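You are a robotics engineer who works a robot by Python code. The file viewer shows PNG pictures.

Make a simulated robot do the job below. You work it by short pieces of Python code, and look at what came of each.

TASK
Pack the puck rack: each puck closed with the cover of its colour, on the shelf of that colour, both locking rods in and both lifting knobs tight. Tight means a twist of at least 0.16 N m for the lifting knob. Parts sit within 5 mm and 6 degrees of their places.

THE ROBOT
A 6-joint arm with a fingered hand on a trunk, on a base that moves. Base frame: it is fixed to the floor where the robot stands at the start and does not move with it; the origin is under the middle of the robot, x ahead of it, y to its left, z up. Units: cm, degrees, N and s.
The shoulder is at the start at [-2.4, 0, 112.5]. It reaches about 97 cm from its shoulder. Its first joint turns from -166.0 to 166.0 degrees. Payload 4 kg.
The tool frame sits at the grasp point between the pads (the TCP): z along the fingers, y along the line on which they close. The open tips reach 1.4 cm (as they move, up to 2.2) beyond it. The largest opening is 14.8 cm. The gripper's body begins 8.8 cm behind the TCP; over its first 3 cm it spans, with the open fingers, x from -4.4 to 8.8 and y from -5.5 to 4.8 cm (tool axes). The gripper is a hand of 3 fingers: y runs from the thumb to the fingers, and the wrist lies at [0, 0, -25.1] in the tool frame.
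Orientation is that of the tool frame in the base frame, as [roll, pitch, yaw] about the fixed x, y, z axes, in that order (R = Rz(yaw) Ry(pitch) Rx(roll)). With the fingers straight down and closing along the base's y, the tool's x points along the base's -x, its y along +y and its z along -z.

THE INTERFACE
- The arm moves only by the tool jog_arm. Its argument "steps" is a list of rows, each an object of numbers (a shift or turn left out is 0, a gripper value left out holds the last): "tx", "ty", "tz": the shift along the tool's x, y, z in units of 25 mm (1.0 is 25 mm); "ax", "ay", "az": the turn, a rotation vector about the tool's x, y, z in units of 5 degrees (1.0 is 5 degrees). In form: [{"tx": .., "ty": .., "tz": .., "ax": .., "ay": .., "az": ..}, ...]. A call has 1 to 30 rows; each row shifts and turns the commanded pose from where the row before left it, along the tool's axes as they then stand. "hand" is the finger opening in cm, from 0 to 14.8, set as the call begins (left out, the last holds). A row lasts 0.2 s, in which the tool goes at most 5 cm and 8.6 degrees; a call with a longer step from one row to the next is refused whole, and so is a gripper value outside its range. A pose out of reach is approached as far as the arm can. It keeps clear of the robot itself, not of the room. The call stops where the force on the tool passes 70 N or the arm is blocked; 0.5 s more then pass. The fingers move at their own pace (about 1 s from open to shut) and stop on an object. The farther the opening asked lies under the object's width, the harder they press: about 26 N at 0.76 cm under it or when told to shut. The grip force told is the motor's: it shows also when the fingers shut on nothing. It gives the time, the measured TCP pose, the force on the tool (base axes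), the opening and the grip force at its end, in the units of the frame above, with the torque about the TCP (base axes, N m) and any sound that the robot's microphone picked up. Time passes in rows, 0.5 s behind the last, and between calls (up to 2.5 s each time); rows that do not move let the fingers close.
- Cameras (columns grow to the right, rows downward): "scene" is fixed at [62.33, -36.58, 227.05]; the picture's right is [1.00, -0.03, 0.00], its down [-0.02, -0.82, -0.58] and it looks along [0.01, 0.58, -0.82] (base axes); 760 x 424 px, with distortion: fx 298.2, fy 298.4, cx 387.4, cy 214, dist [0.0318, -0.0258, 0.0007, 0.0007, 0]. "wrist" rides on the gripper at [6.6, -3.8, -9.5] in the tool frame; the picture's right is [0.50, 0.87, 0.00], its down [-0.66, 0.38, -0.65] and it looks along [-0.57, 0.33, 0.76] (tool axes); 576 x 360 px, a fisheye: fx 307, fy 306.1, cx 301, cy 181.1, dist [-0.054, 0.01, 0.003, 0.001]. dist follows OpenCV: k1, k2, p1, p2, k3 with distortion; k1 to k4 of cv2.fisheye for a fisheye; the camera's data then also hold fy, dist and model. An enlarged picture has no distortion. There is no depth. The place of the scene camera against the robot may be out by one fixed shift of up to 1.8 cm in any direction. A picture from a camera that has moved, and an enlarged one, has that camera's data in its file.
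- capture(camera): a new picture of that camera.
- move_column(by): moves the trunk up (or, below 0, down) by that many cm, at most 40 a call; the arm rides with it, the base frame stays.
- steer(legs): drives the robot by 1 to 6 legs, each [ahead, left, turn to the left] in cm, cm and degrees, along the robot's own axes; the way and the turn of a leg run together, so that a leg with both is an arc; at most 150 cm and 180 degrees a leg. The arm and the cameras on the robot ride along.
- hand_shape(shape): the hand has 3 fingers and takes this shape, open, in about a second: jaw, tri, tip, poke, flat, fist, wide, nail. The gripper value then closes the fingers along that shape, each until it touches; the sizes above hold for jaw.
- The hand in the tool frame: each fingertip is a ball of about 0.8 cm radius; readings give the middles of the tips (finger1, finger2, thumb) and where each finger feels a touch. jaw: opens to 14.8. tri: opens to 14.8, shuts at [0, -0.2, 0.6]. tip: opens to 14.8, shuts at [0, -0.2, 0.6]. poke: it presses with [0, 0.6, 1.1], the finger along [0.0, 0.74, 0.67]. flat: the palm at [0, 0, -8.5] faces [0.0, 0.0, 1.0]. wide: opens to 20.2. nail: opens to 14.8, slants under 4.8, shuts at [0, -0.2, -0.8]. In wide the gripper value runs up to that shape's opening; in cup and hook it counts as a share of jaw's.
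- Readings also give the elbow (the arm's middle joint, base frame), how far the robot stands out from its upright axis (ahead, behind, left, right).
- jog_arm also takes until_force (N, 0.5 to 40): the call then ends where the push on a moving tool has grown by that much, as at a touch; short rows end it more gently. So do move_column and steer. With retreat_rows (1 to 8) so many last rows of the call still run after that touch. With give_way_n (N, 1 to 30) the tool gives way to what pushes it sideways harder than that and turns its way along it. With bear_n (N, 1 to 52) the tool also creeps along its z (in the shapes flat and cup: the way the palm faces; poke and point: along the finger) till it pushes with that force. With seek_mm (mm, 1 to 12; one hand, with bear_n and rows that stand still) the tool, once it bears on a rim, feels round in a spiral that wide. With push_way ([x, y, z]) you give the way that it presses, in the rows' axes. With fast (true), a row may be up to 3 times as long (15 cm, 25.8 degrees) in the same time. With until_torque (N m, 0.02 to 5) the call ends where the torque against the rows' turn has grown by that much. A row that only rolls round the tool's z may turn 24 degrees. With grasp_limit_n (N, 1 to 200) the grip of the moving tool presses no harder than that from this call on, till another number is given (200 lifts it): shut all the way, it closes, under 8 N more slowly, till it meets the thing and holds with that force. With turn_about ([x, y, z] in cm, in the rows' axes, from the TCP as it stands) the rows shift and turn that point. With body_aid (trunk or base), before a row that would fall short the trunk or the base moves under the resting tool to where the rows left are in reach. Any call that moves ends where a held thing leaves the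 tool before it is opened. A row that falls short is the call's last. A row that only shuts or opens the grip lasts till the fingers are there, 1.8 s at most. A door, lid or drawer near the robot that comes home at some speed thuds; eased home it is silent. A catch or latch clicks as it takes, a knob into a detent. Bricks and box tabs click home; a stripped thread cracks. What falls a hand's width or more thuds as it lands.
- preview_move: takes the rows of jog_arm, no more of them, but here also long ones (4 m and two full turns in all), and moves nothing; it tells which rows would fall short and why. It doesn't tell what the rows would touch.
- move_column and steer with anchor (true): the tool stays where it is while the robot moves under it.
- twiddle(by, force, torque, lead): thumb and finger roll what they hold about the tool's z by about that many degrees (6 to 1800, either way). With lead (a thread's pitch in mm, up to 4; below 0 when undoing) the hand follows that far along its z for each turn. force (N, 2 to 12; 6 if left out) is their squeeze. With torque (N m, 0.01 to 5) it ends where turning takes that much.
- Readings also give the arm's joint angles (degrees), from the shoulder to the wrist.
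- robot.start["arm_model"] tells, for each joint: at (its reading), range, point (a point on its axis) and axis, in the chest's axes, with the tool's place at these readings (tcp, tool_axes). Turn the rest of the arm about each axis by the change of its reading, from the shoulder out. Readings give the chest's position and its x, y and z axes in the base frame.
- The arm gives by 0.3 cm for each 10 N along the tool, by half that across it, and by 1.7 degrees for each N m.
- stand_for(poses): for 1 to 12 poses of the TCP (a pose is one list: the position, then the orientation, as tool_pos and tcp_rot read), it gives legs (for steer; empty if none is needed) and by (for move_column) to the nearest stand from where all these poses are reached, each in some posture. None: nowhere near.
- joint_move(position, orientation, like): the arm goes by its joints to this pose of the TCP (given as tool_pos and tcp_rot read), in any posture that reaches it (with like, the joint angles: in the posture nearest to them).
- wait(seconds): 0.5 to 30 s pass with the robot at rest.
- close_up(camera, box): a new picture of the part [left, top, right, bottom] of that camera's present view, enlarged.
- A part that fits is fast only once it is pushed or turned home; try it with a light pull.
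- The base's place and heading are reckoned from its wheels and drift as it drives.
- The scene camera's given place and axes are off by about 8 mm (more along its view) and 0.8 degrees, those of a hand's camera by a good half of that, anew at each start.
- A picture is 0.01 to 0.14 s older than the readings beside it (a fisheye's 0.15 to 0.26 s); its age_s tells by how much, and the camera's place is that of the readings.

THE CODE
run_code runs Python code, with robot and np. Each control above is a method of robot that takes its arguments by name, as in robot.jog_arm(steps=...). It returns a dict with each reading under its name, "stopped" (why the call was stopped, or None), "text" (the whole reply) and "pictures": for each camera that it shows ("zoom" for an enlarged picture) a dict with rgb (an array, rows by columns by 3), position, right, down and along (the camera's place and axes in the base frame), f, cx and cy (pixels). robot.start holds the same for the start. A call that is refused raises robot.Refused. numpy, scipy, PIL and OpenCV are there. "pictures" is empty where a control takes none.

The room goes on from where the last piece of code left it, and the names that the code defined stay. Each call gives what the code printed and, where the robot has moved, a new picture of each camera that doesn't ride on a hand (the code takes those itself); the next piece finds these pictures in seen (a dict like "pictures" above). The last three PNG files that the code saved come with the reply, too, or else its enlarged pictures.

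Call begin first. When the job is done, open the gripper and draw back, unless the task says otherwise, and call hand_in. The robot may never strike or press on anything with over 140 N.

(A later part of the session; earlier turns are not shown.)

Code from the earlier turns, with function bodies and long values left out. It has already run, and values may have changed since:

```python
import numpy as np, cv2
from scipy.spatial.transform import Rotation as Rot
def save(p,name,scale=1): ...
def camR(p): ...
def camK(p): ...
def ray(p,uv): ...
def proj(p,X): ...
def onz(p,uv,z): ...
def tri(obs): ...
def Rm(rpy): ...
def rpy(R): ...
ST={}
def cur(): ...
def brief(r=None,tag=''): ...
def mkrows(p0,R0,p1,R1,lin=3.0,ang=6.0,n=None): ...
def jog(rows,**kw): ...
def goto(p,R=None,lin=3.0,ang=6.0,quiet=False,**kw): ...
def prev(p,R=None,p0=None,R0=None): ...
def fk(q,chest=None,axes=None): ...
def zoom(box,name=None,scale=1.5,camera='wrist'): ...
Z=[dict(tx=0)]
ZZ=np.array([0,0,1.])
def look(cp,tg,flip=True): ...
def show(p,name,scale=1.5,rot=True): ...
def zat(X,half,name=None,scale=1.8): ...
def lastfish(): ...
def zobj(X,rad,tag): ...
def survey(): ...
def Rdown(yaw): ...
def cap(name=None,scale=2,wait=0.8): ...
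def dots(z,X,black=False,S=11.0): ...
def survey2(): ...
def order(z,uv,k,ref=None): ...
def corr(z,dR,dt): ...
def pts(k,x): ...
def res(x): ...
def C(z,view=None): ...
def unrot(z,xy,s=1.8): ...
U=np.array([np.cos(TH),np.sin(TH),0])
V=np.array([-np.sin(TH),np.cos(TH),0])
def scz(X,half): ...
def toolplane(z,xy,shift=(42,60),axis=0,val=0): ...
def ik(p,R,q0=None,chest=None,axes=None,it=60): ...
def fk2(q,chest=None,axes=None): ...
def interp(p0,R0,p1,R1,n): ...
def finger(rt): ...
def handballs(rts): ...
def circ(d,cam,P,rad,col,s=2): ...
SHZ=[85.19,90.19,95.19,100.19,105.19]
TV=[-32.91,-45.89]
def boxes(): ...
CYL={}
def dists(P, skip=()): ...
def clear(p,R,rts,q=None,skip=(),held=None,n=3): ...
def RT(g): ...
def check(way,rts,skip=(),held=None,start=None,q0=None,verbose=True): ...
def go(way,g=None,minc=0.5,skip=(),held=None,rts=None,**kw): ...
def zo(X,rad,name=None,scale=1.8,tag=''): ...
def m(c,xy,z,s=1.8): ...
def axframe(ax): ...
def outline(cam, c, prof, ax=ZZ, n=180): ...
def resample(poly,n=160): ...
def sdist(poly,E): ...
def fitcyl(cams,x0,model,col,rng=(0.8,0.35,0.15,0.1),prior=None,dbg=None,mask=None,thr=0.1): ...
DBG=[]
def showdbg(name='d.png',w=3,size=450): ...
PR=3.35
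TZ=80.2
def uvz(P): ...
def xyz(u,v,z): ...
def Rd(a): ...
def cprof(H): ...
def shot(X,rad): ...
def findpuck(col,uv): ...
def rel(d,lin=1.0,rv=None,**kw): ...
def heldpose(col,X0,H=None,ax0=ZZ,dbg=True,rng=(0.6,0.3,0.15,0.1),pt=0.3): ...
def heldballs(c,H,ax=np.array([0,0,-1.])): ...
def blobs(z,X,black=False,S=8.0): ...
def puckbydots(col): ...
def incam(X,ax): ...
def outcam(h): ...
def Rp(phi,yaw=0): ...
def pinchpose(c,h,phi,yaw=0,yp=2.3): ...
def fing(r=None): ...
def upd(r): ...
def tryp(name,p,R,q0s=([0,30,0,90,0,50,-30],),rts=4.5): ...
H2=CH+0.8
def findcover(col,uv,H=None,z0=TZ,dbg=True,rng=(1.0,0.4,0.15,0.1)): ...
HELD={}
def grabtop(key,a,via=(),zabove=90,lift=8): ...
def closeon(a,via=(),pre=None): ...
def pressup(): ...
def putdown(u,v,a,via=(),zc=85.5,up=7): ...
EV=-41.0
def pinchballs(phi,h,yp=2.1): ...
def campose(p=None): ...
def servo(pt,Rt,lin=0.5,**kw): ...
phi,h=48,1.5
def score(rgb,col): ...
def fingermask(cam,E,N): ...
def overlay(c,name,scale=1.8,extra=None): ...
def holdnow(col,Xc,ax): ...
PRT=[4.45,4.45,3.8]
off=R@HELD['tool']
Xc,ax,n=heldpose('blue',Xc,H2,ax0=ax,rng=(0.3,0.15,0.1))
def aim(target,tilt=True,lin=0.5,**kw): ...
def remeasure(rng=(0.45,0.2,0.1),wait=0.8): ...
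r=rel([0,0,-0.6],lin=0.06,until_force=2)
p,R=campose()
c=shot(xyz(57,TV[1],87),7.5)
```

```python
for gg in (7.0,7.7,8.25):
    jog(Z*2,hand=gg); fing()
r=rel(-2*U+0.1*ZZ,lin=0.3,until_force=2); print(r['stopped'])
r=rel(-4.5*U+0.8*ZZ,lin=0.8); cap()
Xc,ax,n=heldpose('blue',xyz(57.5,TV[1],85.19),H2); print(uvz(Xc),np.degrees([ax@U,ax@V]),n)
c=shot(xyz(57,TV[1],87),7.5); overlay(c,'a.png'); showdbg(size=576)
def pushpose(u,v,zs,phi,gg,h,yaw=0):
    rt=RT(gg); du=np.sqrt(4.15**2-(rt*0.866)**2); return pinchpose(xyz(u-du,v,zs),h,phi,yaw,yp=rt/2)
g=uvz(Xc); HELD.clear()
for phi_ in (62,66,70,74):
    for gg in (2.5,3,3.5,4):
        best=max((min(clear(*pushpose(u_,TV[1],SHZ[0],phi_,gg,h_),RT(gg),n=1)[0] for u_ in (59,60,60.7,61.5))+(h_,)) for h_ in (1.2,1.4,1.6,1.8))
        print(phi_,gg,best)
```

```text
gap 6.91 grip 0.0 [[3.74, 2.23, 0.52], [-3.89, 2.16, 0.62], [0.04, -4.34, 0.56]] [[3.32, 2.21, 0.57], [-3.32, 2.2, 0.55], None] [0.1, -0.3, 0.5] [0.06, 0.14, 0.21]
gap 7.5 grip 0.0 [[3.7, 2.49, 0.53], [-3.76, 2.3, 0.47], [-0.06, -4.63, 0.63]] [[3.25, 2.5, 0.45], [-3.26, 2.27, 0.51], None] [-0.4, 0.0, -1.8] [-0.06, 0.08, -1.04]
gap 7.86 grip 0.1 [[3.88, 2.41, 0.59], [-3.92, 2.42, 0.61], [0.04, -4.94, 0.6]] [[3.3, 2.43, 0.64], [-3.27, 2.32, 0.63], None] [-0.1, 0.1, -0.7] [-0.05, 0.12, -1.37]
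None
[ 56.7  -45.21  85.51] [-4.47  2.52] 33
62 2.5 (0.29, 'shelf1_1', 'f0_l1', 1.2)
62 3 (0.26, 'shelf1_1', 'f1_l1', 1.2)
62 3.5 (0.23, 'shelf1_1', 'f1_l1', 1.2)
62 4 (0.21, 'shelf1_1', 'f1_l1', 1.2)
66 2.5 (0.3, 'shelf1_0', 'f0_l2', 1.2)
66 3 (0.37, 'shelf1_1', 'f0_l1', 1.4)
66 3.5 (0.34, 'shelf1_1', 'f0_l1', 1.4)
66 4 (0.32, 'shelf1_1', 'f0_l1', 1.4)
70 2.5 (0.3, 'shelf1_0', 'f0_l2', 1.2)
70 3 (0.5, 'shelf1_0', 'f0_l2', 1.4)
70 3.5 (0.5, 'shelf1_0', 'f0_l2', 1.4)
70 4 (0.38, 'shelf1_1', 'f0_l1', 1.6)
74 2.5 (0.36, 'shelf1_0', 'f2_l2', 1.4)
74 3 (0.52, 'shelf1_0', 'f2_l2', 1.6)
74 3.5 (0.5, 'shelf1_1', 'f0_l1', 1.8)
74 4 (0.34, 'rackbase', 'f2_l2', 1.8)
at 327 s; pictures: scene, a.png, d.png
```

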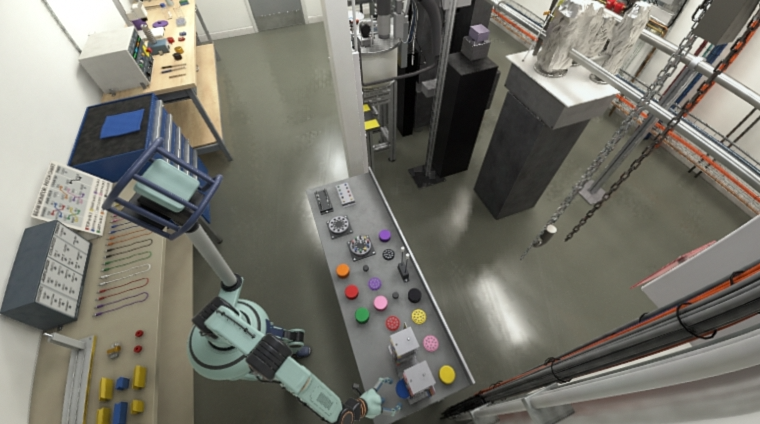

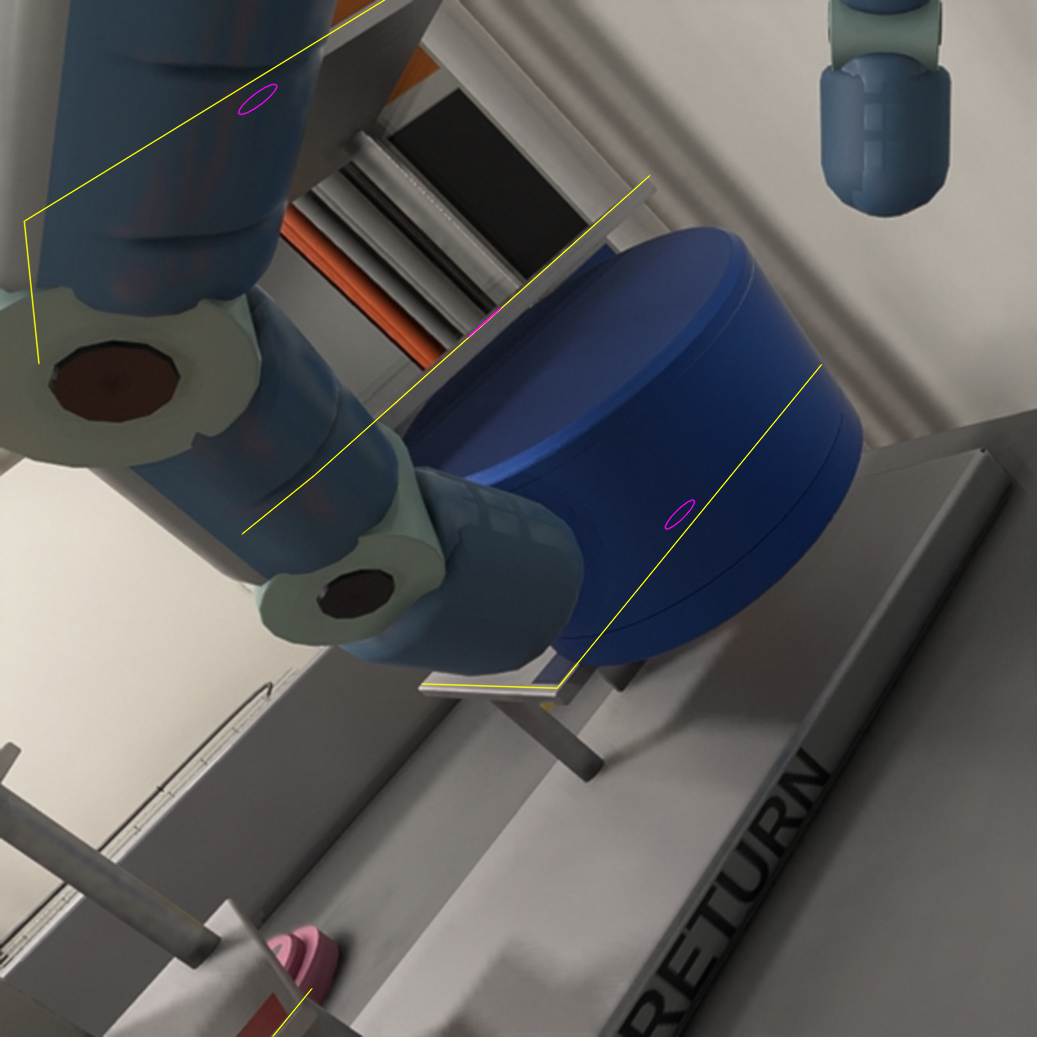

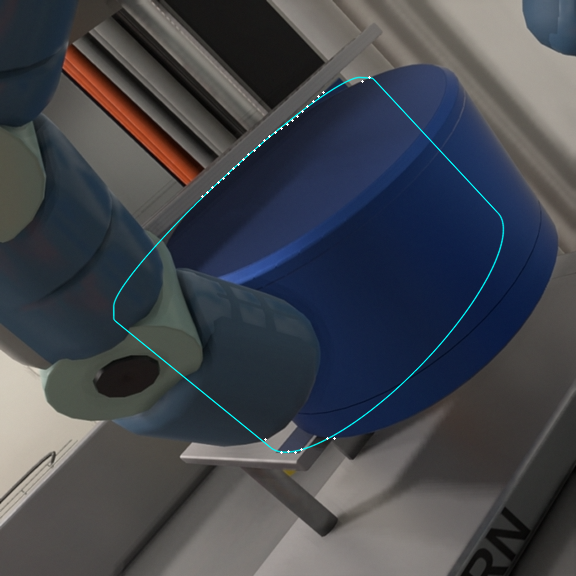

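```python
fing(); DBG.clear()
for u0,t0 in((55.5,-12),(55.0,-15)):
    ax0=np.cos(np.radians(t0))*ZZ+np.sin(np.radians(t0))*U
    Xc,ax,n=heldpose('blue',xyz(u0,TV[1],85.0),H2,ax0=ax0,rng=(0.9,0.5,0.25,0.1),pt=0.05); print(uvz(Xc),np.degrees([ax@U,ax@V]),n)
showdbg(size=576); p,R=campose(); print(uvz(p+np.array(ST['fingertips'])@R.T))
```

```text
gap 8.21 grip 0.0 [[4.2, 2.39, 0.62], [-4.25, 2.48, 0.63], [0.04, -4.94, 0.6]] None [-0.3, 0.5, -0.9] [-0.19, -0.06, 0.24]
[ 56.04 -45.7   85.19] [-13.78  -0.08] 116
[ 56.04 -45.7   85.2 ] [-13.81  -0.08] 114
[[ 51.1  -41.49  87.82]
 [ 51.13 -49.94  87.77]
 [ 46.04 -45.56  82.44]]
at 327 s; pictures: d.png
```

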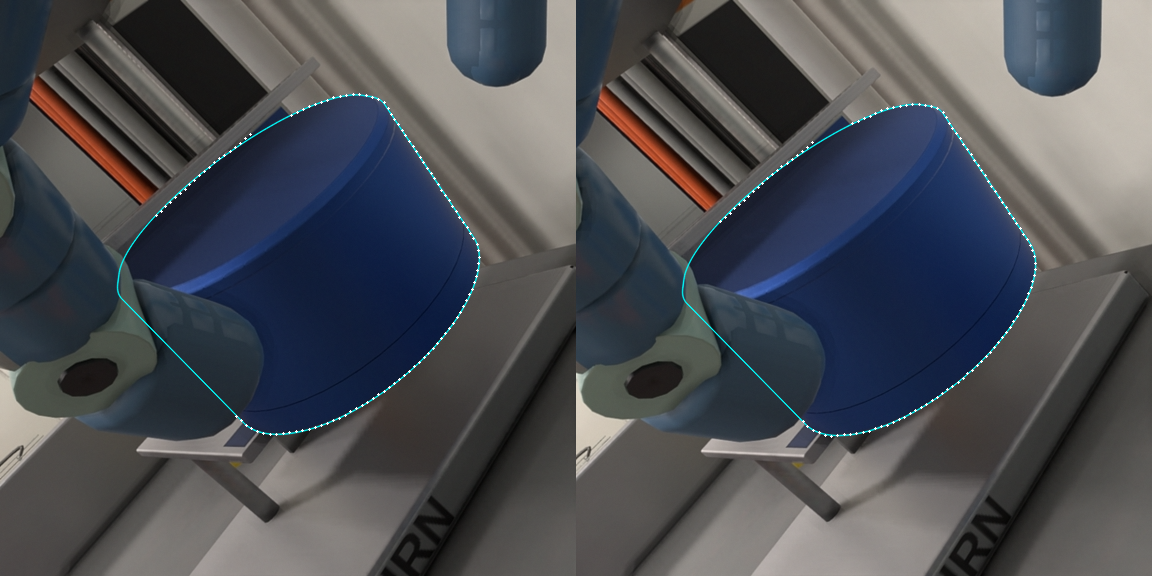

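```python
vb=-45.7; gg=3.5; rt=RT(gg)
def pairpose(u,v,z,phi,rt): return pinchpose(xyz(u,v,z),0,phi,yp=rt/2)
CYL['tilted']=(55.3,vb,3.55,84.3,89.9)
w1=pairpose(49.5,vb,85.9,60,rt); print(clear(*w1,rt),clear(*pairpose(52.2,vb,85.8,60,rt),rt,skip=('tilted',)))
rel(-3.5*U+0.3*ZZ,lin=1.0); jog(Z*3,hand=gg); fing()
go([w1],rts=rt,lin=1.0,ang=3,minc=0.3); cap()
Xc,ax,n=heldpose('blue',Xc,H2,ax0=ax,rng=(0.5,0.25,0.1),pt=0.05); print(uvz(Xc),np.degrees([ax@U,ax@V]),n)
del CYL['tilted']
r=servo(*pairpose(52.1,uvz(Xc)[1],85.85,60,rt),lin=0.25,until_force=2); print(r['stopped']); cap(); fing()
p,R=campose(); print(uvz(p+np.array(ST['fingertips'])@R.T))
Xc,ax,n=heldpose('blue',Xc,H2,ax0=ax,rng=(0.5,0.25,0.1),pt=0.05); print(uvz(Xc),np.degrees([ax@U,ax@V]),n); showdbg(size=576)
```

```text
[(1.23, 'table', 'f2_l2'), (1.23, 'tableL', 'f2_l2'), (1.23, 'tableR', 'f2_l2')] [(1.13, 'table', 'f2_l2'), (1.13, 'tableL', 'f2_l2'), (1.13, 'tableR', 'f2_l2')]
gap 3.57 grip 0.1 [[2.18, 1.16, 0.64], [-2.2, 1.31, 0.66], [0.0, -2.55, 0.59]] None [0.2, -0.7, -0.1] [0.14, -0.01, -0.04]
[ 56.09 -45.79  85.23] [-14.09   0.08] 130
None
gap 3.57 grip 0.0 [[2.18, 1.16, 0.64], [-2.2, 1.31, 0.66], [0.0, -2.55, 0.59]] None [0.4, -1.0, -0.2] [0.01, 0.0, 0.09]
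[[ 52.03 -43.84  85.67]
 [ 52.11 -48.22  85.76]
 [ 50.13 -45.99  82.47]]
[ 56.11 -45.94  85.18] [-13.62  -0.05] 120
at 335 s; pictures: scene, d.png
```

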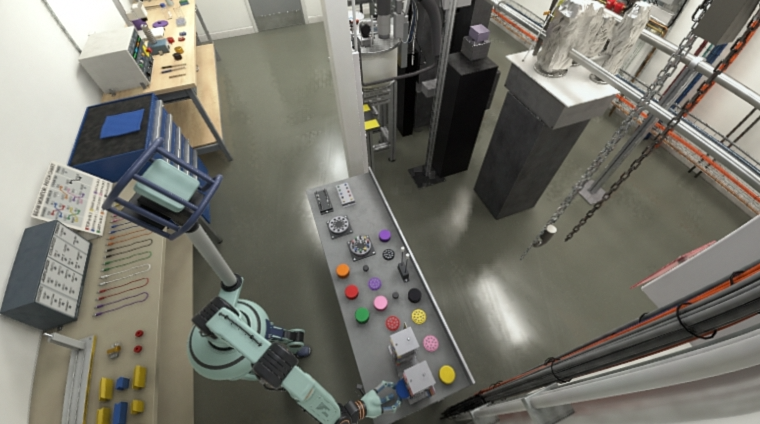

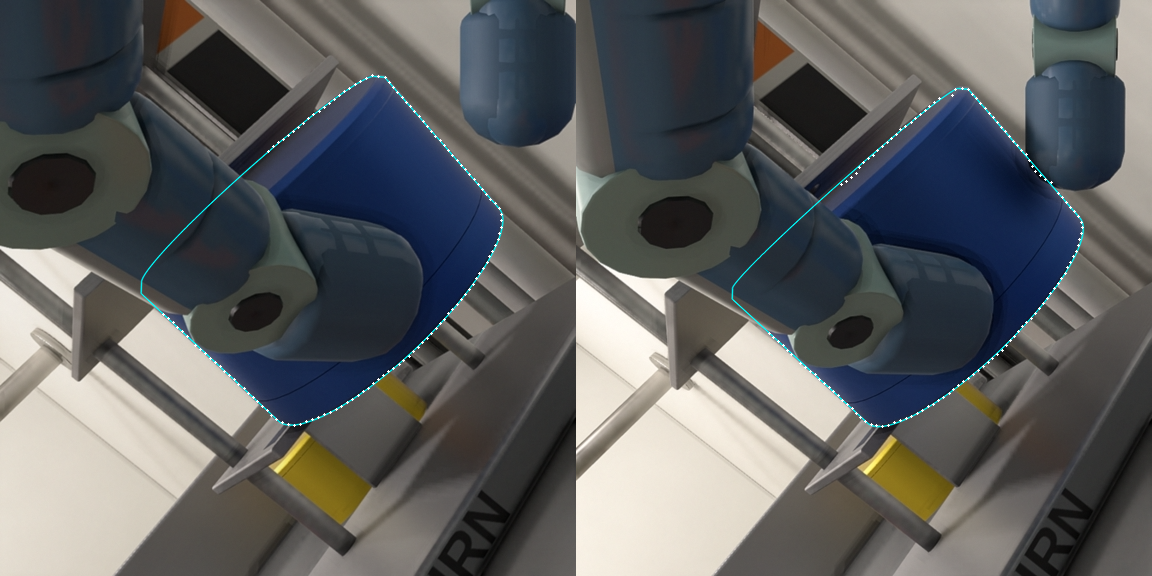

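```python
r=rel(1.4*U+0.9*ZZ+0.1*V,lin=0.12,until_force=4); print(r['stopped']); cap(); fing()
p,R=campose(); print(uvz(p+np.array(ST['fingertips'])@R.T))
best=None
for t0 in(0,-7):
    ax0=np.cos(np.radians(t0))*ZZ+np.sin(np.radians(t0))*U
    Xc,ax,n=heldpose('blue',xyz(57.0,-45.85,85.2),H2,ax0=ax0,rng=(0.7,0.4,0.2,0.1),pt=0.05); print(uvz(Xc),np.degrees([ax@U,ax@V]),n)
showdbg(size=576)
```

```text
None
gap 3.5 grip 0.1 [[2.18, 1.16, 0.64], [-2.2, 1.31, 0.66], [0.0, -2.55, 0.59]] [None, [-1.83, 1.53, 1.51], None] [0.2, -1.1, 0.6] [-0.38, -0.47, 0.39]
[[ 53.36 -43.66  86.74]
 [ 53.43 -48.04  86.82]
 [ 51.45 -45.8   83.53]]
[ 57.02 -45.9   85.27] [-0.48  0.75] 101
[ 56.89 -45.81  85.07] [12.  -4.8] 90
at 339 s; pictures: scene, d.png
```

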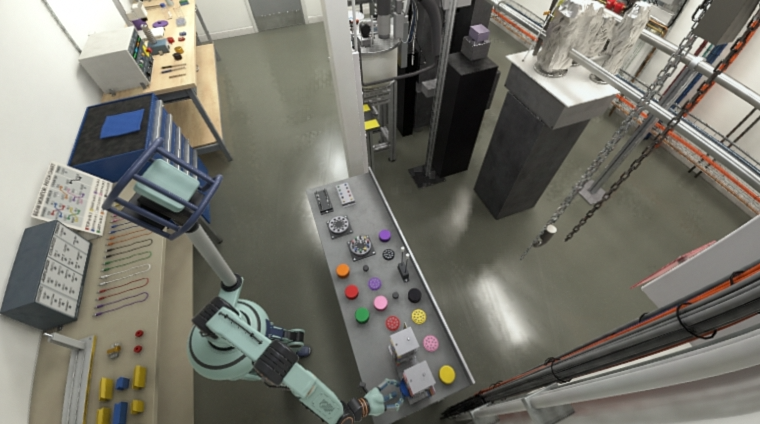

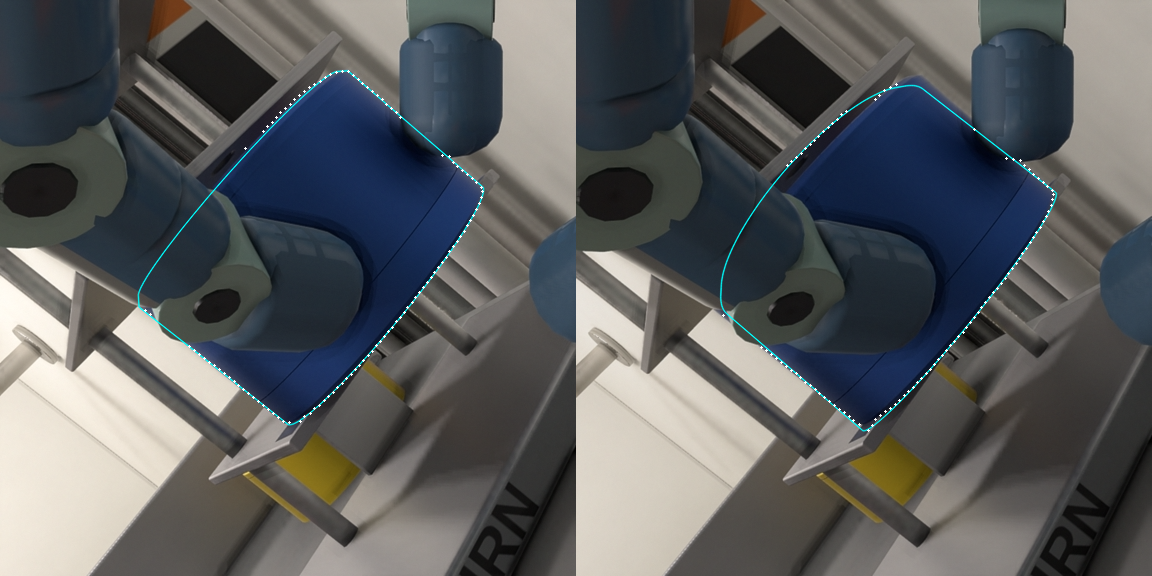

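```python
DBG.clear()
r=rel(1.5*U-0.1*ZZ,lin=0.2,until_force=4); print(r['stopped'])
rel(-0.7*U,lin=0.3); cap()
p,R=campose(); w=pairpose(54.1,TV[1],SHZ[0]+1.5,70,rt); print(check([w,pairpose(57.9,TV[1],SHZ[0]+1.5,70,rt)],rt))
servo(*w,lin=0.4,ang=2); cap(); p,R=campose(); print(uvz(p+np.array(ST['fingertips'])@R.T))
pe=pairpose(58.4,TV[1],SHZ[0]+1.5,70,rt)[0]
r=rel(pe-p,lin=0.15,until_force=3.5); print(r['stopped']); cap(); fing(); p,R=campose(); print(uvz(p+np.array(ST['fingertips'])@R.T))
rel(-6*U+0.2*ZZ,lin=0.8); jog(Z*3,hand=10); cap()
Xc,ax,n=heldpose('blue',xyz(61.4,TV[1],85.2),H2,rng=(0.5,0.25,0.1),pt=2); print(uvz(Xc),np.degrees([ax@U,ax@V]),n)
c=shot(xyz(60,TV[1],87),6.5); overlay(c,'a.png'); showdbg(size=576)
```

```text
None
check: clear (0.55, 'shelf1_1', 'f0_l1') ikerr 0.00 jump 5 lim 22 |q6|min 54 q [  30.   64.    0.   76.  114.   56. -146.]
{'clear': 0.55, 'what': (0.55, 'shelf1_1', 'f0_l1'), 'err': np.float64(0.002071569895156223), 'jump': np.float64(5.398911298175676), 'lim': np.float64(22.383362522290184), 'q': array([  30.17,   64.38,    0.  ,   76.  ,  113.64,   55.66, -146.02])}
[[ 54.06 -43.74  86.77]
 [ 54.02 -48.11  86.81]
 [ 52.74 -45.95  83.12]]
stopped in row 27: the force on the tool changed by as much as was asked; the commanded pose now lies on the row's line, as far along as the tool got
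gap 3.49 grip 0.0 [[2.13, 1.3, 0.6], [-2.24, 1.34, 0.59], [0.0, -2.55, 0.59]] [None, [-1.99, 1.55, 1.57], None] [-1.2, -0.2, 0.4] [-0.99, -0.54, 0.24]
[[ 57.79 -43.77  86.72]
 [ 57.78 -48.14  86.77]
 [ 56.47 -45.9   83.1 ]]
[ 61.29 -45.75  85.22] [-0.56  0.19] 130
at 357 s; pictures: scene, a.png, d.png
```

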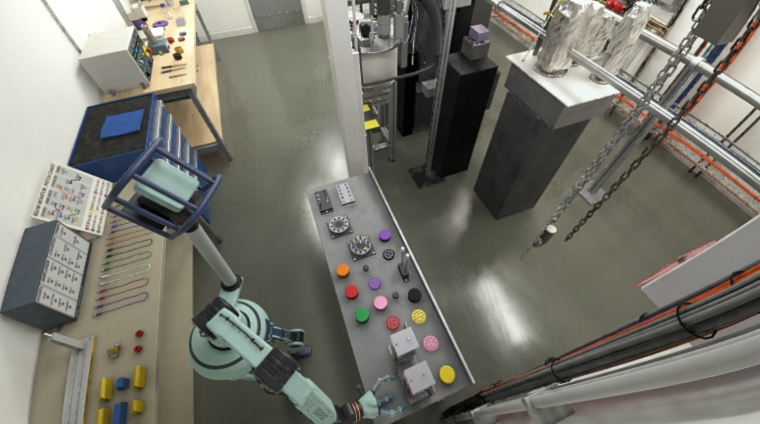

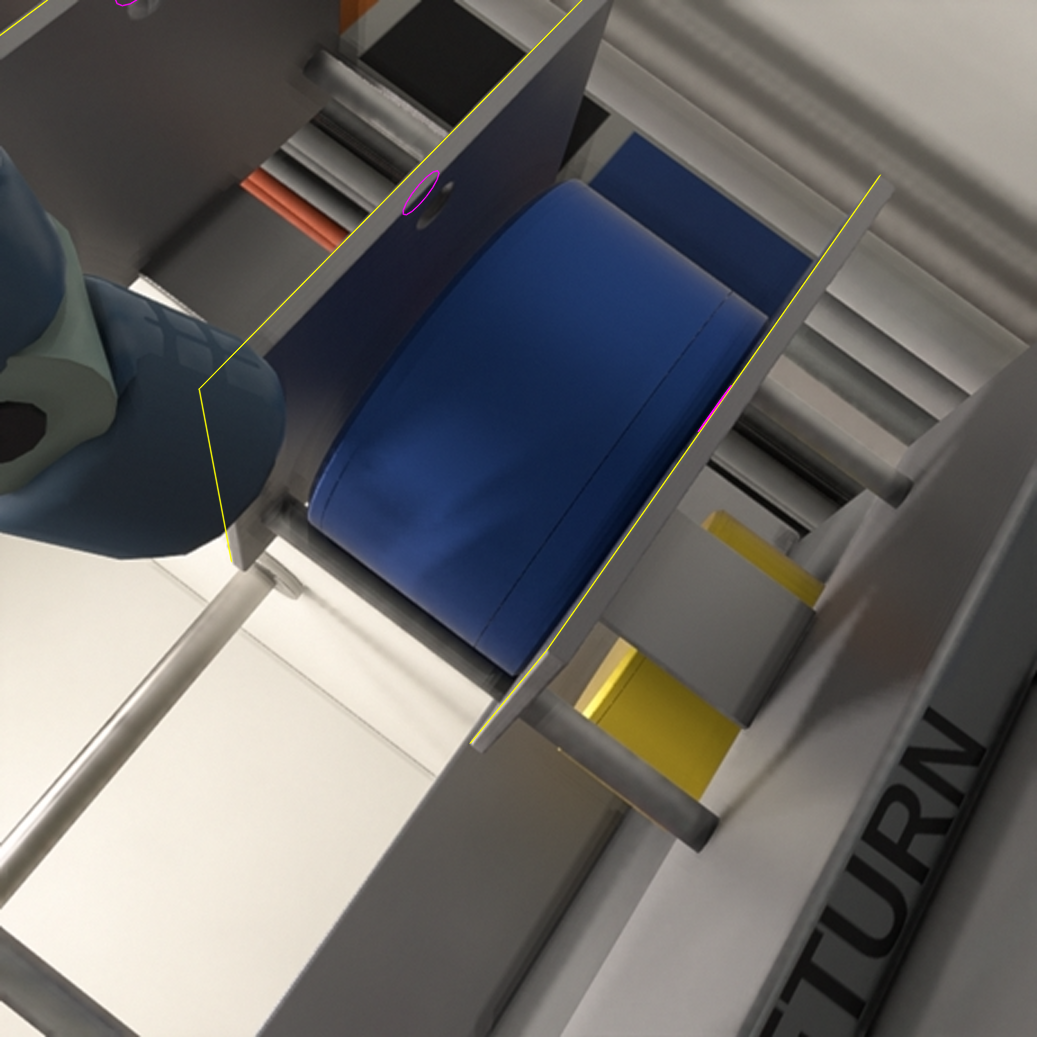

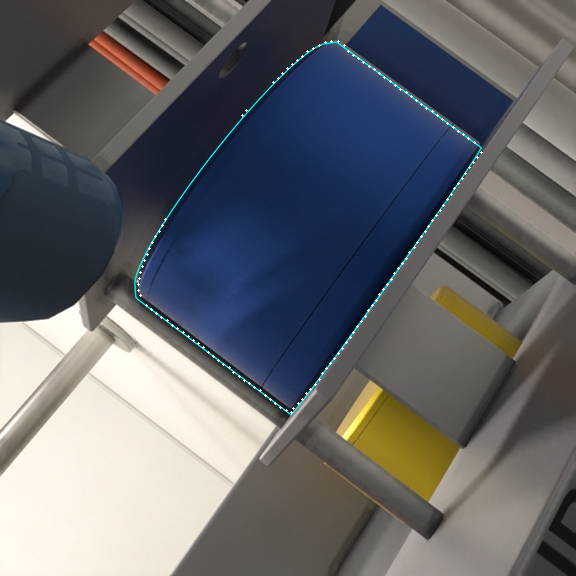

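```python
fing(); brief(); p,R=campose(); print(uvz(p+np.array(ST['fingertips'])@R.T))
CYL['shelf_blue']=(61.35,TV[1],3.35,85.19,89.25)
rel(4*ZZ-0.5*U,lin=0.8,rest=2); fing()
```

```text
gap 10.04 grip 0.1 [[5.02, 3.0, 0.52], [-4.91, 2.84, 0.54], [-0.01, -5.53, 0.55]] [None, None, [0.05, -6.32, 0.79]] [2.1, 2.0, 10.6] [2.3, 1.7, 10.23]
 t 356.8 pos [64.15, -24.03, 86.28] rot [109.5, 0.2, 111.4] F [2.1, 2.0, 10.6] T [0.01, -0.02, 0.0] gap 10.04 grip 0.1 stop None
[[ 52.48 -40.83  89.03]
 [ 52.44 -50.76  88.89]
 [ 49.65 -45.88  80.99]]
gap 10.27 grip 0.0 [[5.02, 3.0, 0.52], [-4.91, 2.84, 0.54], [0.03, -5.83, 0.55]] None [-0.2, -0.1, -0.5] [-0.07, -0.1, 0.44]
at 359 s; pictures: scene
```

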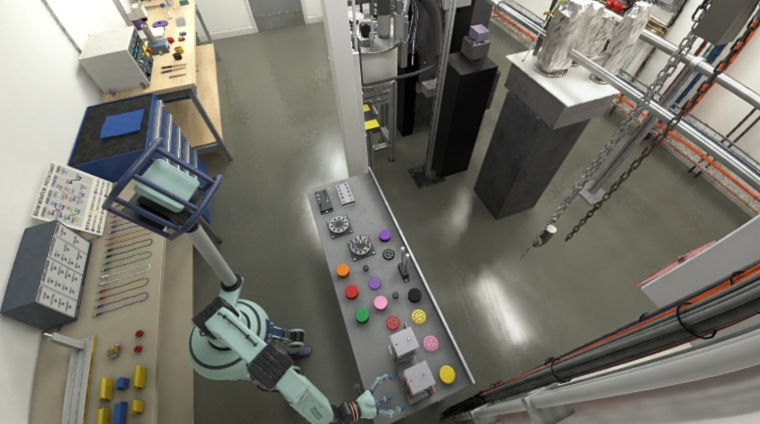

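```python
lib14=r'''
def sethand(g,rows=3,skip=(),minc=0.05):
    p,R=cur(); g0=ST['finger_gap']; c=min(clear(p,R,RT(x),skip=skip,n=1)[0] for x in np.linspace(g0,g,5))
    if c[0]<minc: raise RuntimeError('hand unsafe %s'%(c,))
    return jog(Z*rows,hand=g)
def touching(): return any(t is not None for t in ST.get('touch') or [])
def pinch(col,phi,h=1.5):
    key='closed_'+col; u,v=CYL[key][:2]
    go([(xyz(39,EV,94),Rd(-90)),pinchpose(xyz(u-2,v,TZ+9),h,phi),pinchpose(xyz(u-2.5,v,TZ+1.5),h,phi)],g=9.0,minc=0.3)
    cap(); x,n=findcover(col,(u,v),H2,rng=(0.4,0.2,0.1)); g=uvz(x); print('edge',g,n)
    if n<70 or np.hypot(g[0]-u,g[1]-v)>0.4: raise RuntimeError('bad fit')
    pt,Rt=pinchpose(x,h,phi); c=clear(pt,Rt,PRT,skip=(key,),n=1)[0]
    if c[0]<0.05: raise RuntimeError('thumb %s'%(c,))
    r=servo(pt,Rt,lin=0.4,until_force=4)
    if r['stopped']: raise RuntimeError('touched')
    cap(); p,R=campose(); x,n=findcover(col,g,H2,rng=(0.3,0.15,0.1),dbg=None); e=x+h*ZZ-(p+R@np.array([0,2.3,0.6])); print('pair error',e,n)
    if np.linalg.norm(e)>0.6: raise RuntimeError('pair error')
    if np.linalg.norm(e)>0.22: rel(e,lin=0.2,rest=1)
    jog(Z*3,hand=7.4); jog(Z*4,hand=6.0)
    t=ST.get('touch')
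    if not t or t[0] is None or t[1] is None: fing(); raise RuntimeError('no pinch')
    rel([0,0,1.5],lin=0.3); cap(wait=1.5); Xc,ax,n=heldpose(col,x+1.3*ZZ,H2); holdnow(col,Xc,ax); del CYL[key]
    print('pinched',uvz(Xc),np.degrees([ax@U,ax@V]),n,ST['mean force'])
    if n<60 or np.degrees(np.arccos(ax[2]))>4: raise RuntimeError('tilted')
def insert(t,lev,phi,uin=57.55):
    v=TV[t]; zs=SHZ[lev]; R=Rp(phi); off=R@HELD['tool']; g=uvz(outcam(HELD['cam'])[0])
    go([(xyz(g[0],g[1],86.5)-off,R),(xyz(47,v,max(zs+0.4,86.2))-off,R),(xyz(50.5,v,zs+0.4)-off,R)],rts=PRT,held=HELD['balls'],minc=0.15,lin=1.2)
    remeasure((0.6,0.3,0.15,0.1)); aim(xyz(52.1,v,zs+0.28)); g,ax=remeasure()
    if abs(g[2]-zs-0.28)>0.12 or abs(g[1]-v)>0.25: aim(xyz(52.2,v,zs+0.28),tilt=False); g,ax=remeasure()
    r=rel((55-g[0])*U+0.6*(v-g[1])*V+0.6*(zs+0.28-g[2])*ZZ,lin=0.3,until_force=2); g,ax=remeasure()
    if r['stopped']: raise RuntimeError('stopped at the mouth')
    r=rel((uin-g[0])*U+0.7*(v-g[1])*V+0.7*(zs+0.17-g[2])*ZZ,lin=0.2,until_force=2); print(r['stopped']); g,ax=remeasure()
    if g[0]<57.1: raise RuntimeError('not deep enough')
    r=rel([0,0,-0.7],lin=0.06,until_force=2); g,ax=remeasure()
    if not r['stopped'] or abs(g[2]-zs)>0.25: raise RuntimeError('not on the shelf')
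    release(t,lev,g)
def release(t,lev,g):
    col=HELD['col']; jog(Z*5,hand=9.0)
    for i in range(3):
        tt=ST.get('touch') or [None]*3
        if tt[0] is None and tt[1] is None and ST['finger_gap']>8.7: break
        upd(robot.wait(seconds=1))
    else: fing(); raise RuntimeError('still touching')
    fing()
    r=rel(-2*U+0.1*ZZ,lin=0.3,until_force=2)
    if r['stopped']: raise RuntimeError('touched on retreat')
    rel(-5.5*U+0.6*ZZ,lin=0.8); cap(); Xc,ax,n=heldpose(col,xyz(g[0],g[1],SHZ[lev]),H2,pt=1); g=uvz(Xc); print('left at',g,np.degrees([ax@U,ax@V]),n)
    HELD.clear(); CYL['shelf_'+col]=(g[0],g[1],PR,SHZ[lev],SHZ[lev]+H2)
    if n<50 or g[0]<56.8: raise RuntimeError('check the puck')
def push(col,t,lev,gg=3.5):
    v=TV[t]; zs=SHZ[lev]; rt=RT(gg); key='shelf_'+col; u0=CYL[key][0]
    sethand(gg); go([pairpose(u0-5.5,v,zs+1.6,70,rt)],rts=rt,lin=1.0,ang=3,minc=0.3); cap()
    c=check([pairpose(57.9,v,zs+1.5,70,rt)],rt,skip=(key,),verbose=False)
    if c['clear']<0.2 or c['err']>0.1: raise RuntimeError('unsafe %s'%c)
    servo(*pairpose(u0-4.3,v,zs+1.5,70,rt),lin=0.4,ang=2); cap(); p,R=campose(); d=pairpose(58.4,v,zs+1.5,70,rt)[0]-p
    r=rel(d,lin=0.15,until_force=3.5); cap(wait=0.5); p,R=campose(); print('push',r['stopped'] is not None,uvz(p+np.array(ST['fingertips'])@R.T)[:2].mean(0),ST['mean force'])
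    CYL[key]=(61.4,v)+CYL[key][2:]
    rel(-7*U+0.2*ZZ,lin=0.8); rel(3*ZZ,lin=1.0); sethand(9.3); cap()
    Xc,ax,n=heldpose(col,xyz(61.35,v,zs),H2,rng=(0.5,0.25,0.1),pt=3); print('seated',uvz(Xc)-[0,v,zs],n)
def neutral():
    p,R=cur(); g=uvz(p); z=max(g[2],92)
    go([(xyz(44,EV,z),Rp(45)),(xyz(39,EV,95),Rd(-90))])
'''
exec(lib14); DBG.clear()
neutral()
grabtop('closed_green',-90,via=[(xyz(44,-15,92),Rd(-90))],zabove=91)
putdown(42.15,EV,-90,via=[(xyz(44,-30,90),Rd(-90))])
pinch('green',50)
showdbg()
```

```text
closed_green [ 49.66 -10.28  80.13] 142
gap 5.95 grip 19.8 [[3.33, 1.87, 0.58], [-3.32, 2.01, 0.61], [0.09, -3.52, 0.69]] [[2.79, 1.68, 0.61], [-2.91, 1.81, 0.55], [-0.05, -3.18, 0.6]] [-0.8, -0.1, 0.0] [-0.1, 0.11, 0.07]
held [-0.06  0.67  3.75] [0.08 0.42] 130 [0.27, 0.2, -1.71]
put closed_green [ 42.19 -40.77  80.08] 148
edge [ 42.22 -40.79  80.11] 129
pair error [-0.01  0.05  0.02] 136
pinched [ 42.05 -40.97  81.64] [-0.69  0.95] 117 [-0.19, -0.19, -1.25]
at 401 s; pictures: scene, d.png
```

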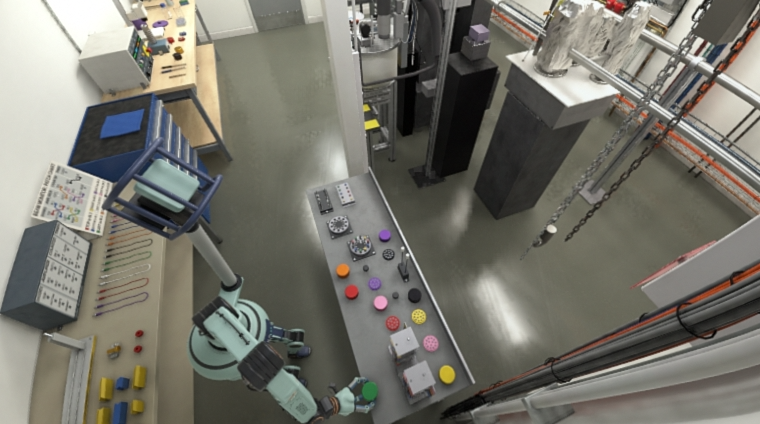

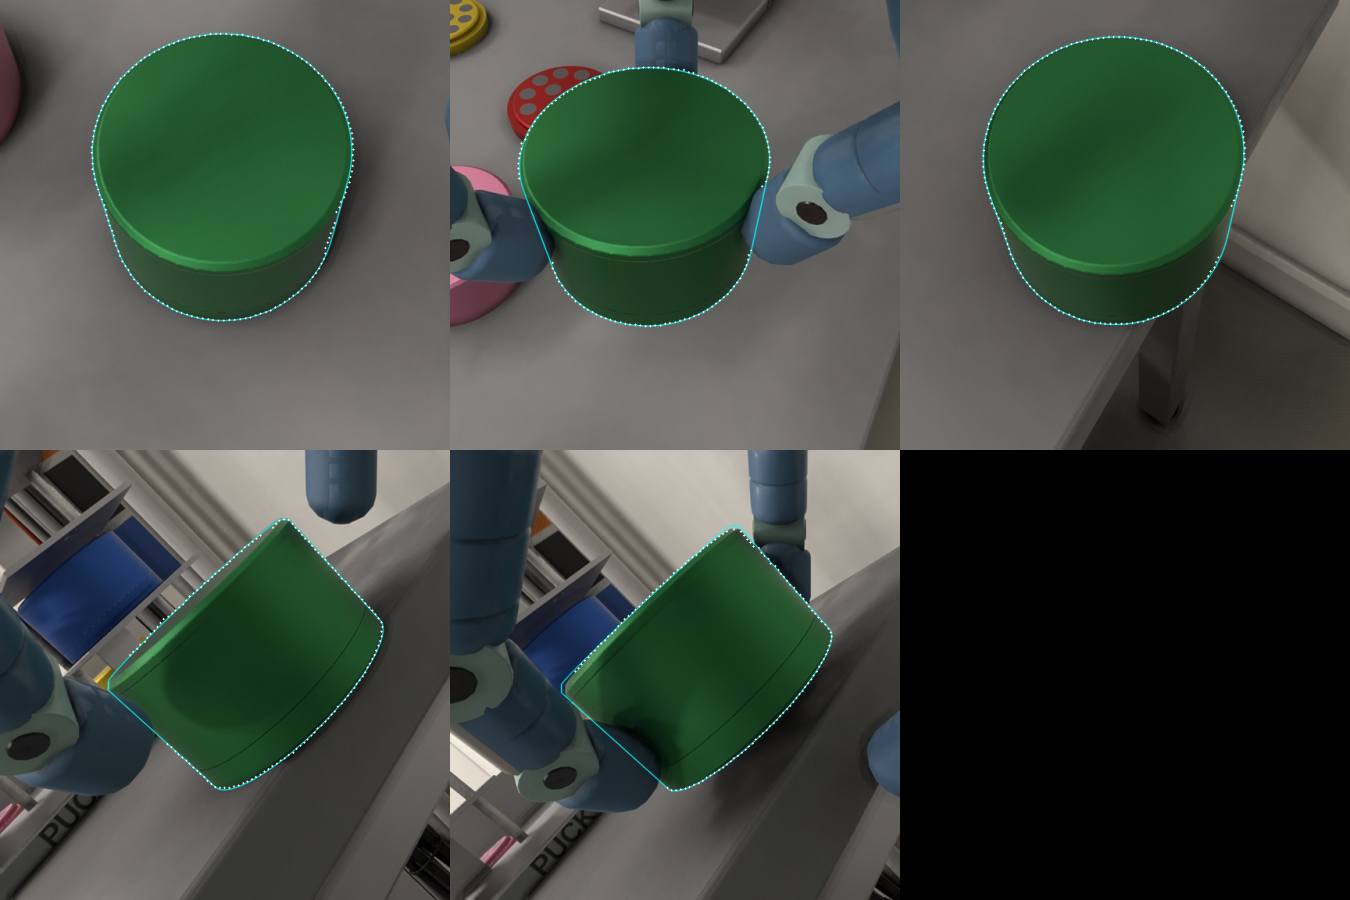

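```python
try: insert(0,1,50)
finally: showdbg()
```

```text
puck [ 50.96 -32.95  90.87] tilt [ 0.58 -0.24] 121 pair [-0.05 -0.01  1.39] F [0.02, -0.21, -1.21]
puck [ 52.13 -32.92  90.53] tilt [-0.09 -0.12] 126 pair [-0.06 -0.02  1.37] F [0.03, -0.09, -1.55]
puck [ 54.95 -33.04  90.41] tilt [ 0.74 -0.41] 120 pair [-0.13  0.    1.45] F [-0.16, 0.01, -1.36]
None
puck [ 57.63 -32.66  90.49] tilt [ 1.06 -0.41] 103 pair [-0.11  0.01  1.47] F [0.11, -0.16, -1.31]
puck [ 57.64 -32.83  90.14] tilt [ 0.56 -0.29] 107 pair [-0.02  0.04  1.48] F [-0.2, 0.1, 0.81]
gap 8.97 grip 0.1 [[4.62, 2.52, 0.61], [-4.51, 2.7, 0.58], [-0.07, -5.37, 0.7]] None [0.7, 0.1, 0.1] [-0.18, -0.01, -0.86]
left at [ 57.87 -32.62  90.17] [-0.11  0.29] 102
at 428 s; pictures: scene, d.png
```

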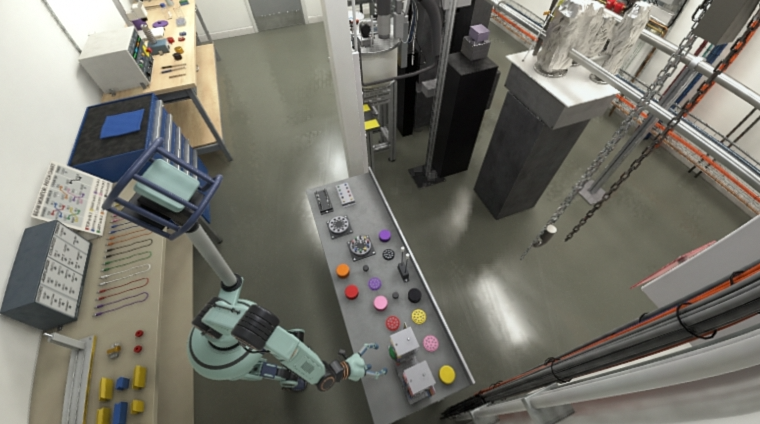

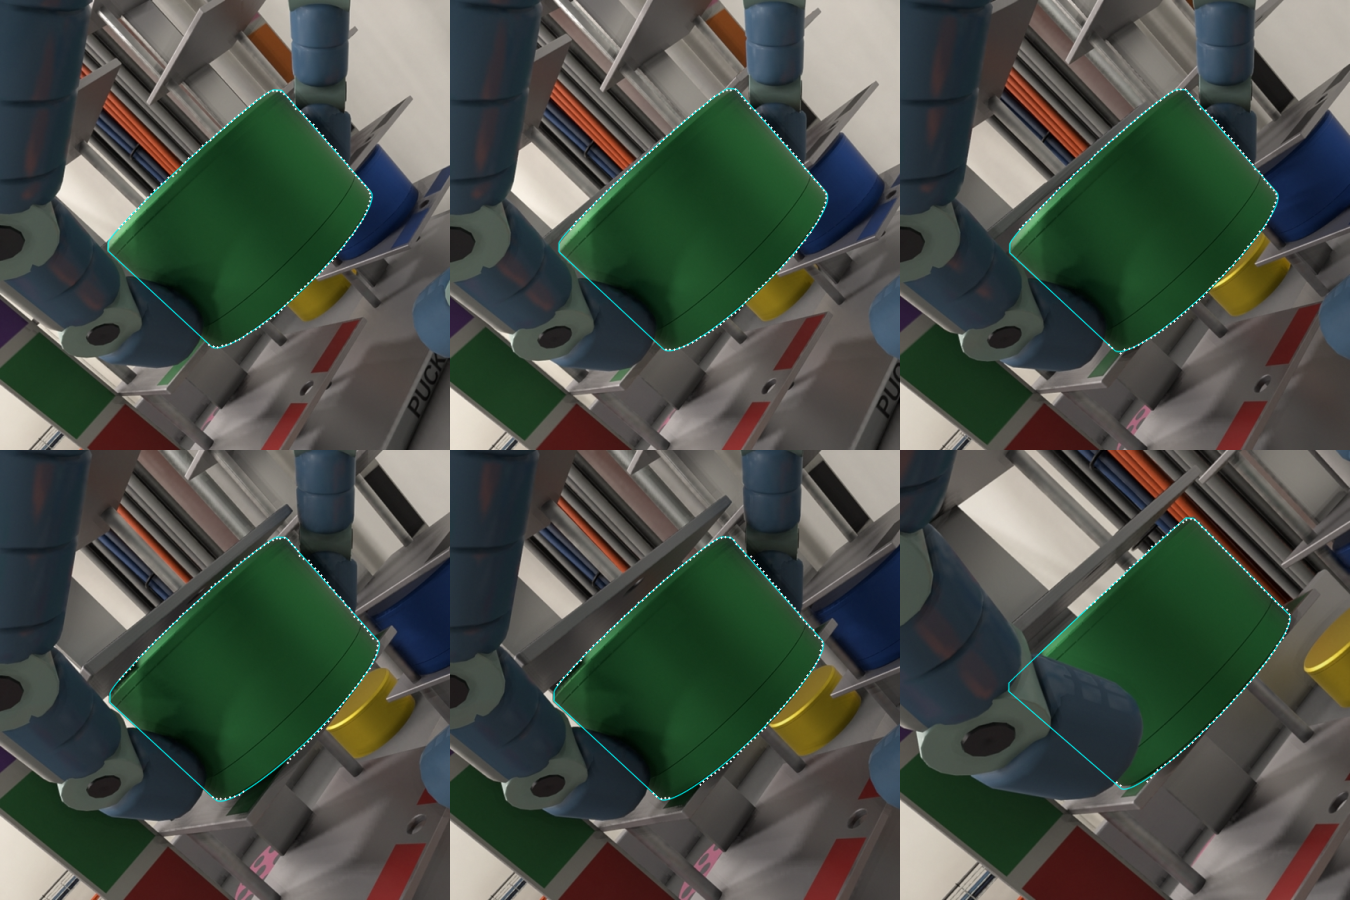

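```python
try:
    push('green',0,1); neutral()
    grabtop('cover_red',-75,via=[(xyz(44,-15,92),Rd(-90))])
    closeon(-75,via=[(xyz(52,-12,91),Rd(-75))])
finally: showdbg()
```

```text
Traceback (most recent call last):
  File "code66", line 3, in <module>
    push('green',0,1); neutral()
    ~~~~^^^^^^^^^^^^^
Refused: the rows must be a list of 1 to 30 entries
at 434 s; pictures: scene
```

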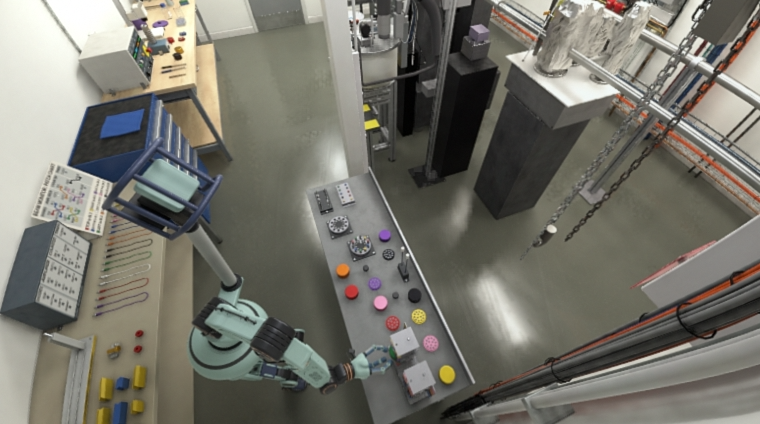

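```python
def rel(d,lin=1.0,rv=None,**kw):
    p0,R0=cur(); R1=R0 if rv is None else Rot.from_rotvec(np.radians(rv)).as_matrix()@R0
    rest=kw.pop('rest',0); lin=max(lin,np.linalg.norm(d)/(29.99-rest))
    rows=mkrows(p0,R0,p0+np.array(d,float),R1,lin,kw.pop('ang',4.0))+Z*rest
    return jog(rows,**kw)
try:
    push('green',0,1); neutral()
    grabtop('cover_red',-75,via=[(xyz(44,-15,92),Rd(-90))])
    closeon(-75,via=[(xyz(52,-12,91),Rd(-75))])
finally: showdbg()
```

```text
push True [ 57.76 -32.84  91.57] [-1.0, -0.44, 0.06]
seated [61.39  0.01 -0.02] 136
cover_red [48.68  2.84 80.2 ] 150
gap 6.01 grip 20.8 [[3.38, 2.05, 0.48], [-3.33, 1.94, 0.56], [0.0, -3.72, 0.62]] [[2.97, 1.68, 0.55], [-2.88, 1.7, 0.51], [0.18, -3.26, 0.64]] [0.2, -0.1, 0.6] [-0.01, -0.03, 0.13]
held [0.01 0.01 2.59] [-0.54  0.54] 134 [0.08, 0.05, -0.51]
offset [ 0.1  -0.21 -4.42] 2
touch at [ 61.86 -18.9   80.99] [-0.04, 0.6, 0.54] True
press [64.56, 5.09, 83.54] [-1.8, 0.4, 16.4]
closed: weight [0.11, 0.2, -1.29] [0.04 0.16 3.43] [-0.08 -0.14] 131
at 481 s; pictures: scene, d.png
```

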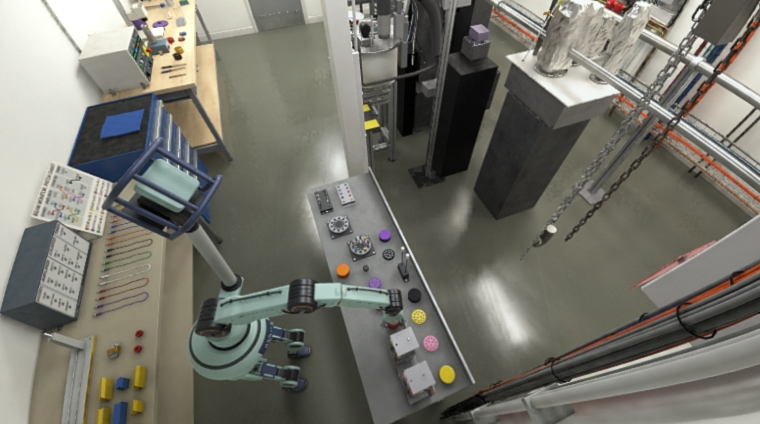

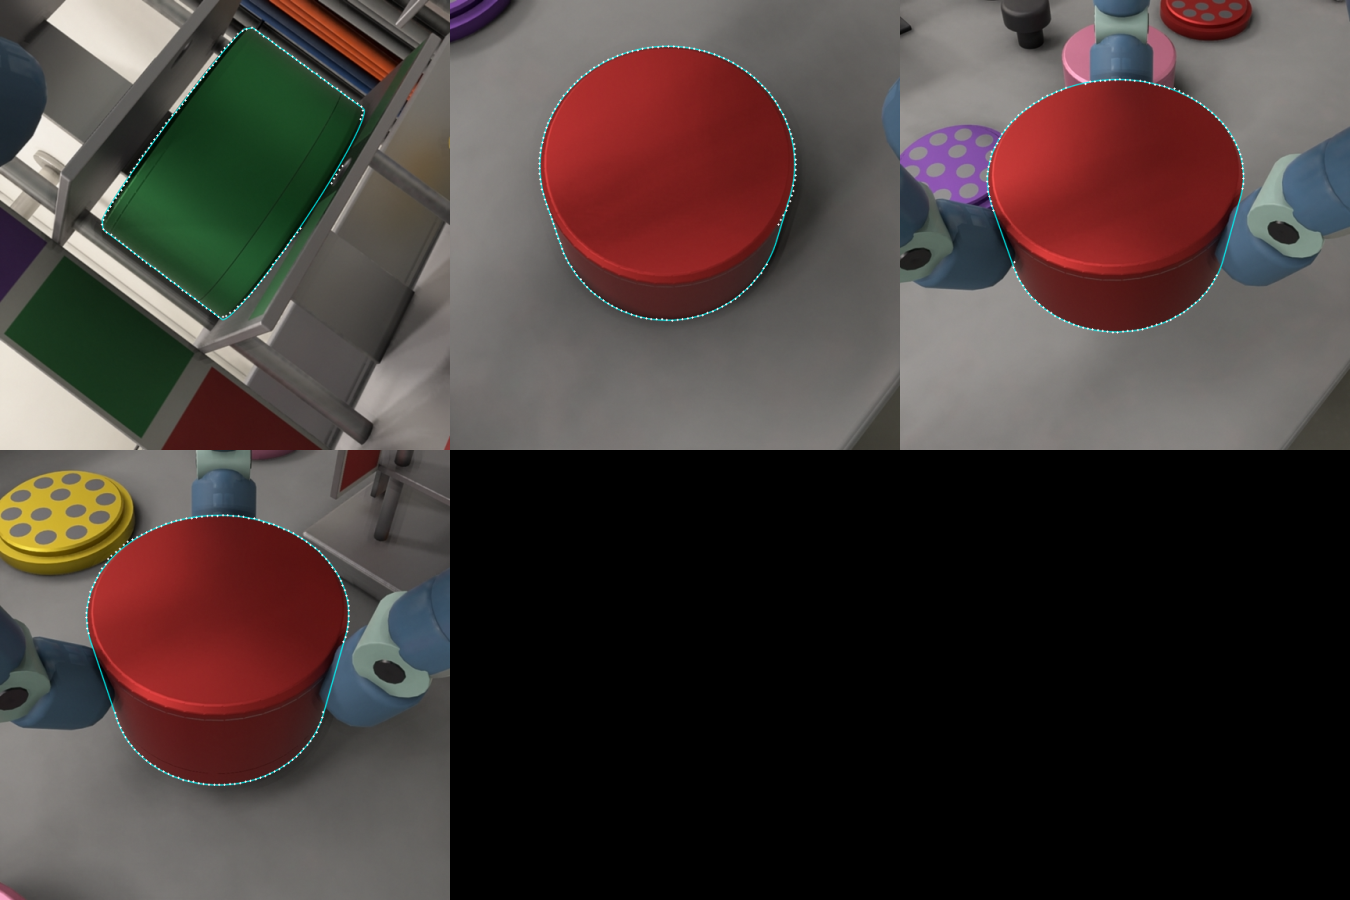

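```python
try:
    putdown(42.3,EV,-90,via=[(xyz(58,-17,92),Rd(-75)),(xyz(45,-20,91),Rd(-90))])
    pinch('red',47); DBG.clear()
    insert(0,0,47,57.5)
finally: showdbg()
```

```text
put closed_red [ 42.32 -40.89  80.19] 153
edge [ 42.26 -40.97  80.18] 139
pair error [-0.04  0.02 -0.  ] 139
pinched [ 42.11 -41.09  81.5 ] [0.22 0.71] 129 [-0.07, -0.1, -1.42]
puck [ 50.97 -32.8   85.62] tilt [-0.76  0.21] 124 pair [-0.1   0.07  1.43] F [-0.42, 0.05, -1.59]
puck [ 52.04 -32.87  85.48] tilt [-0.16 -0.1 ] 126 pair [-0.06  0.05  1.44] F [-0.12, 0.15, -1.47]
puck [ 54.9  -32.82  85.45] tilt [ 0.02 -0.19] 127 pair [-0.01  0.02  1.4 ] F [-0.48, -0.06, -1.35]
None
puck [ 57.67 -32.84  85.33] tilt [ 0.08 -0.07] 121 pair [-0.03  0.04  1.4 ] F [-0.04, 0.06, -1.47]
puck [ 57.43 -32.85  85.14] tilt [0.04 0.  ] 125 pair [0.03 0.03 1.43] F [-0.2, 0.22, 0.71]
gap 8.9 grip 0.0 [[4.45, 2.57, 0.62], [-4.54, 2.59, 0.62], [-0.02, -5.33, 0.59]] None [0.8, 0.1, 0.6] [-0.03, 0.02, -0.83]
left at [ 57.51 -32.79  85.03] [2.38 0.05] 86
at 534 s; pictures: scene, d.png
```

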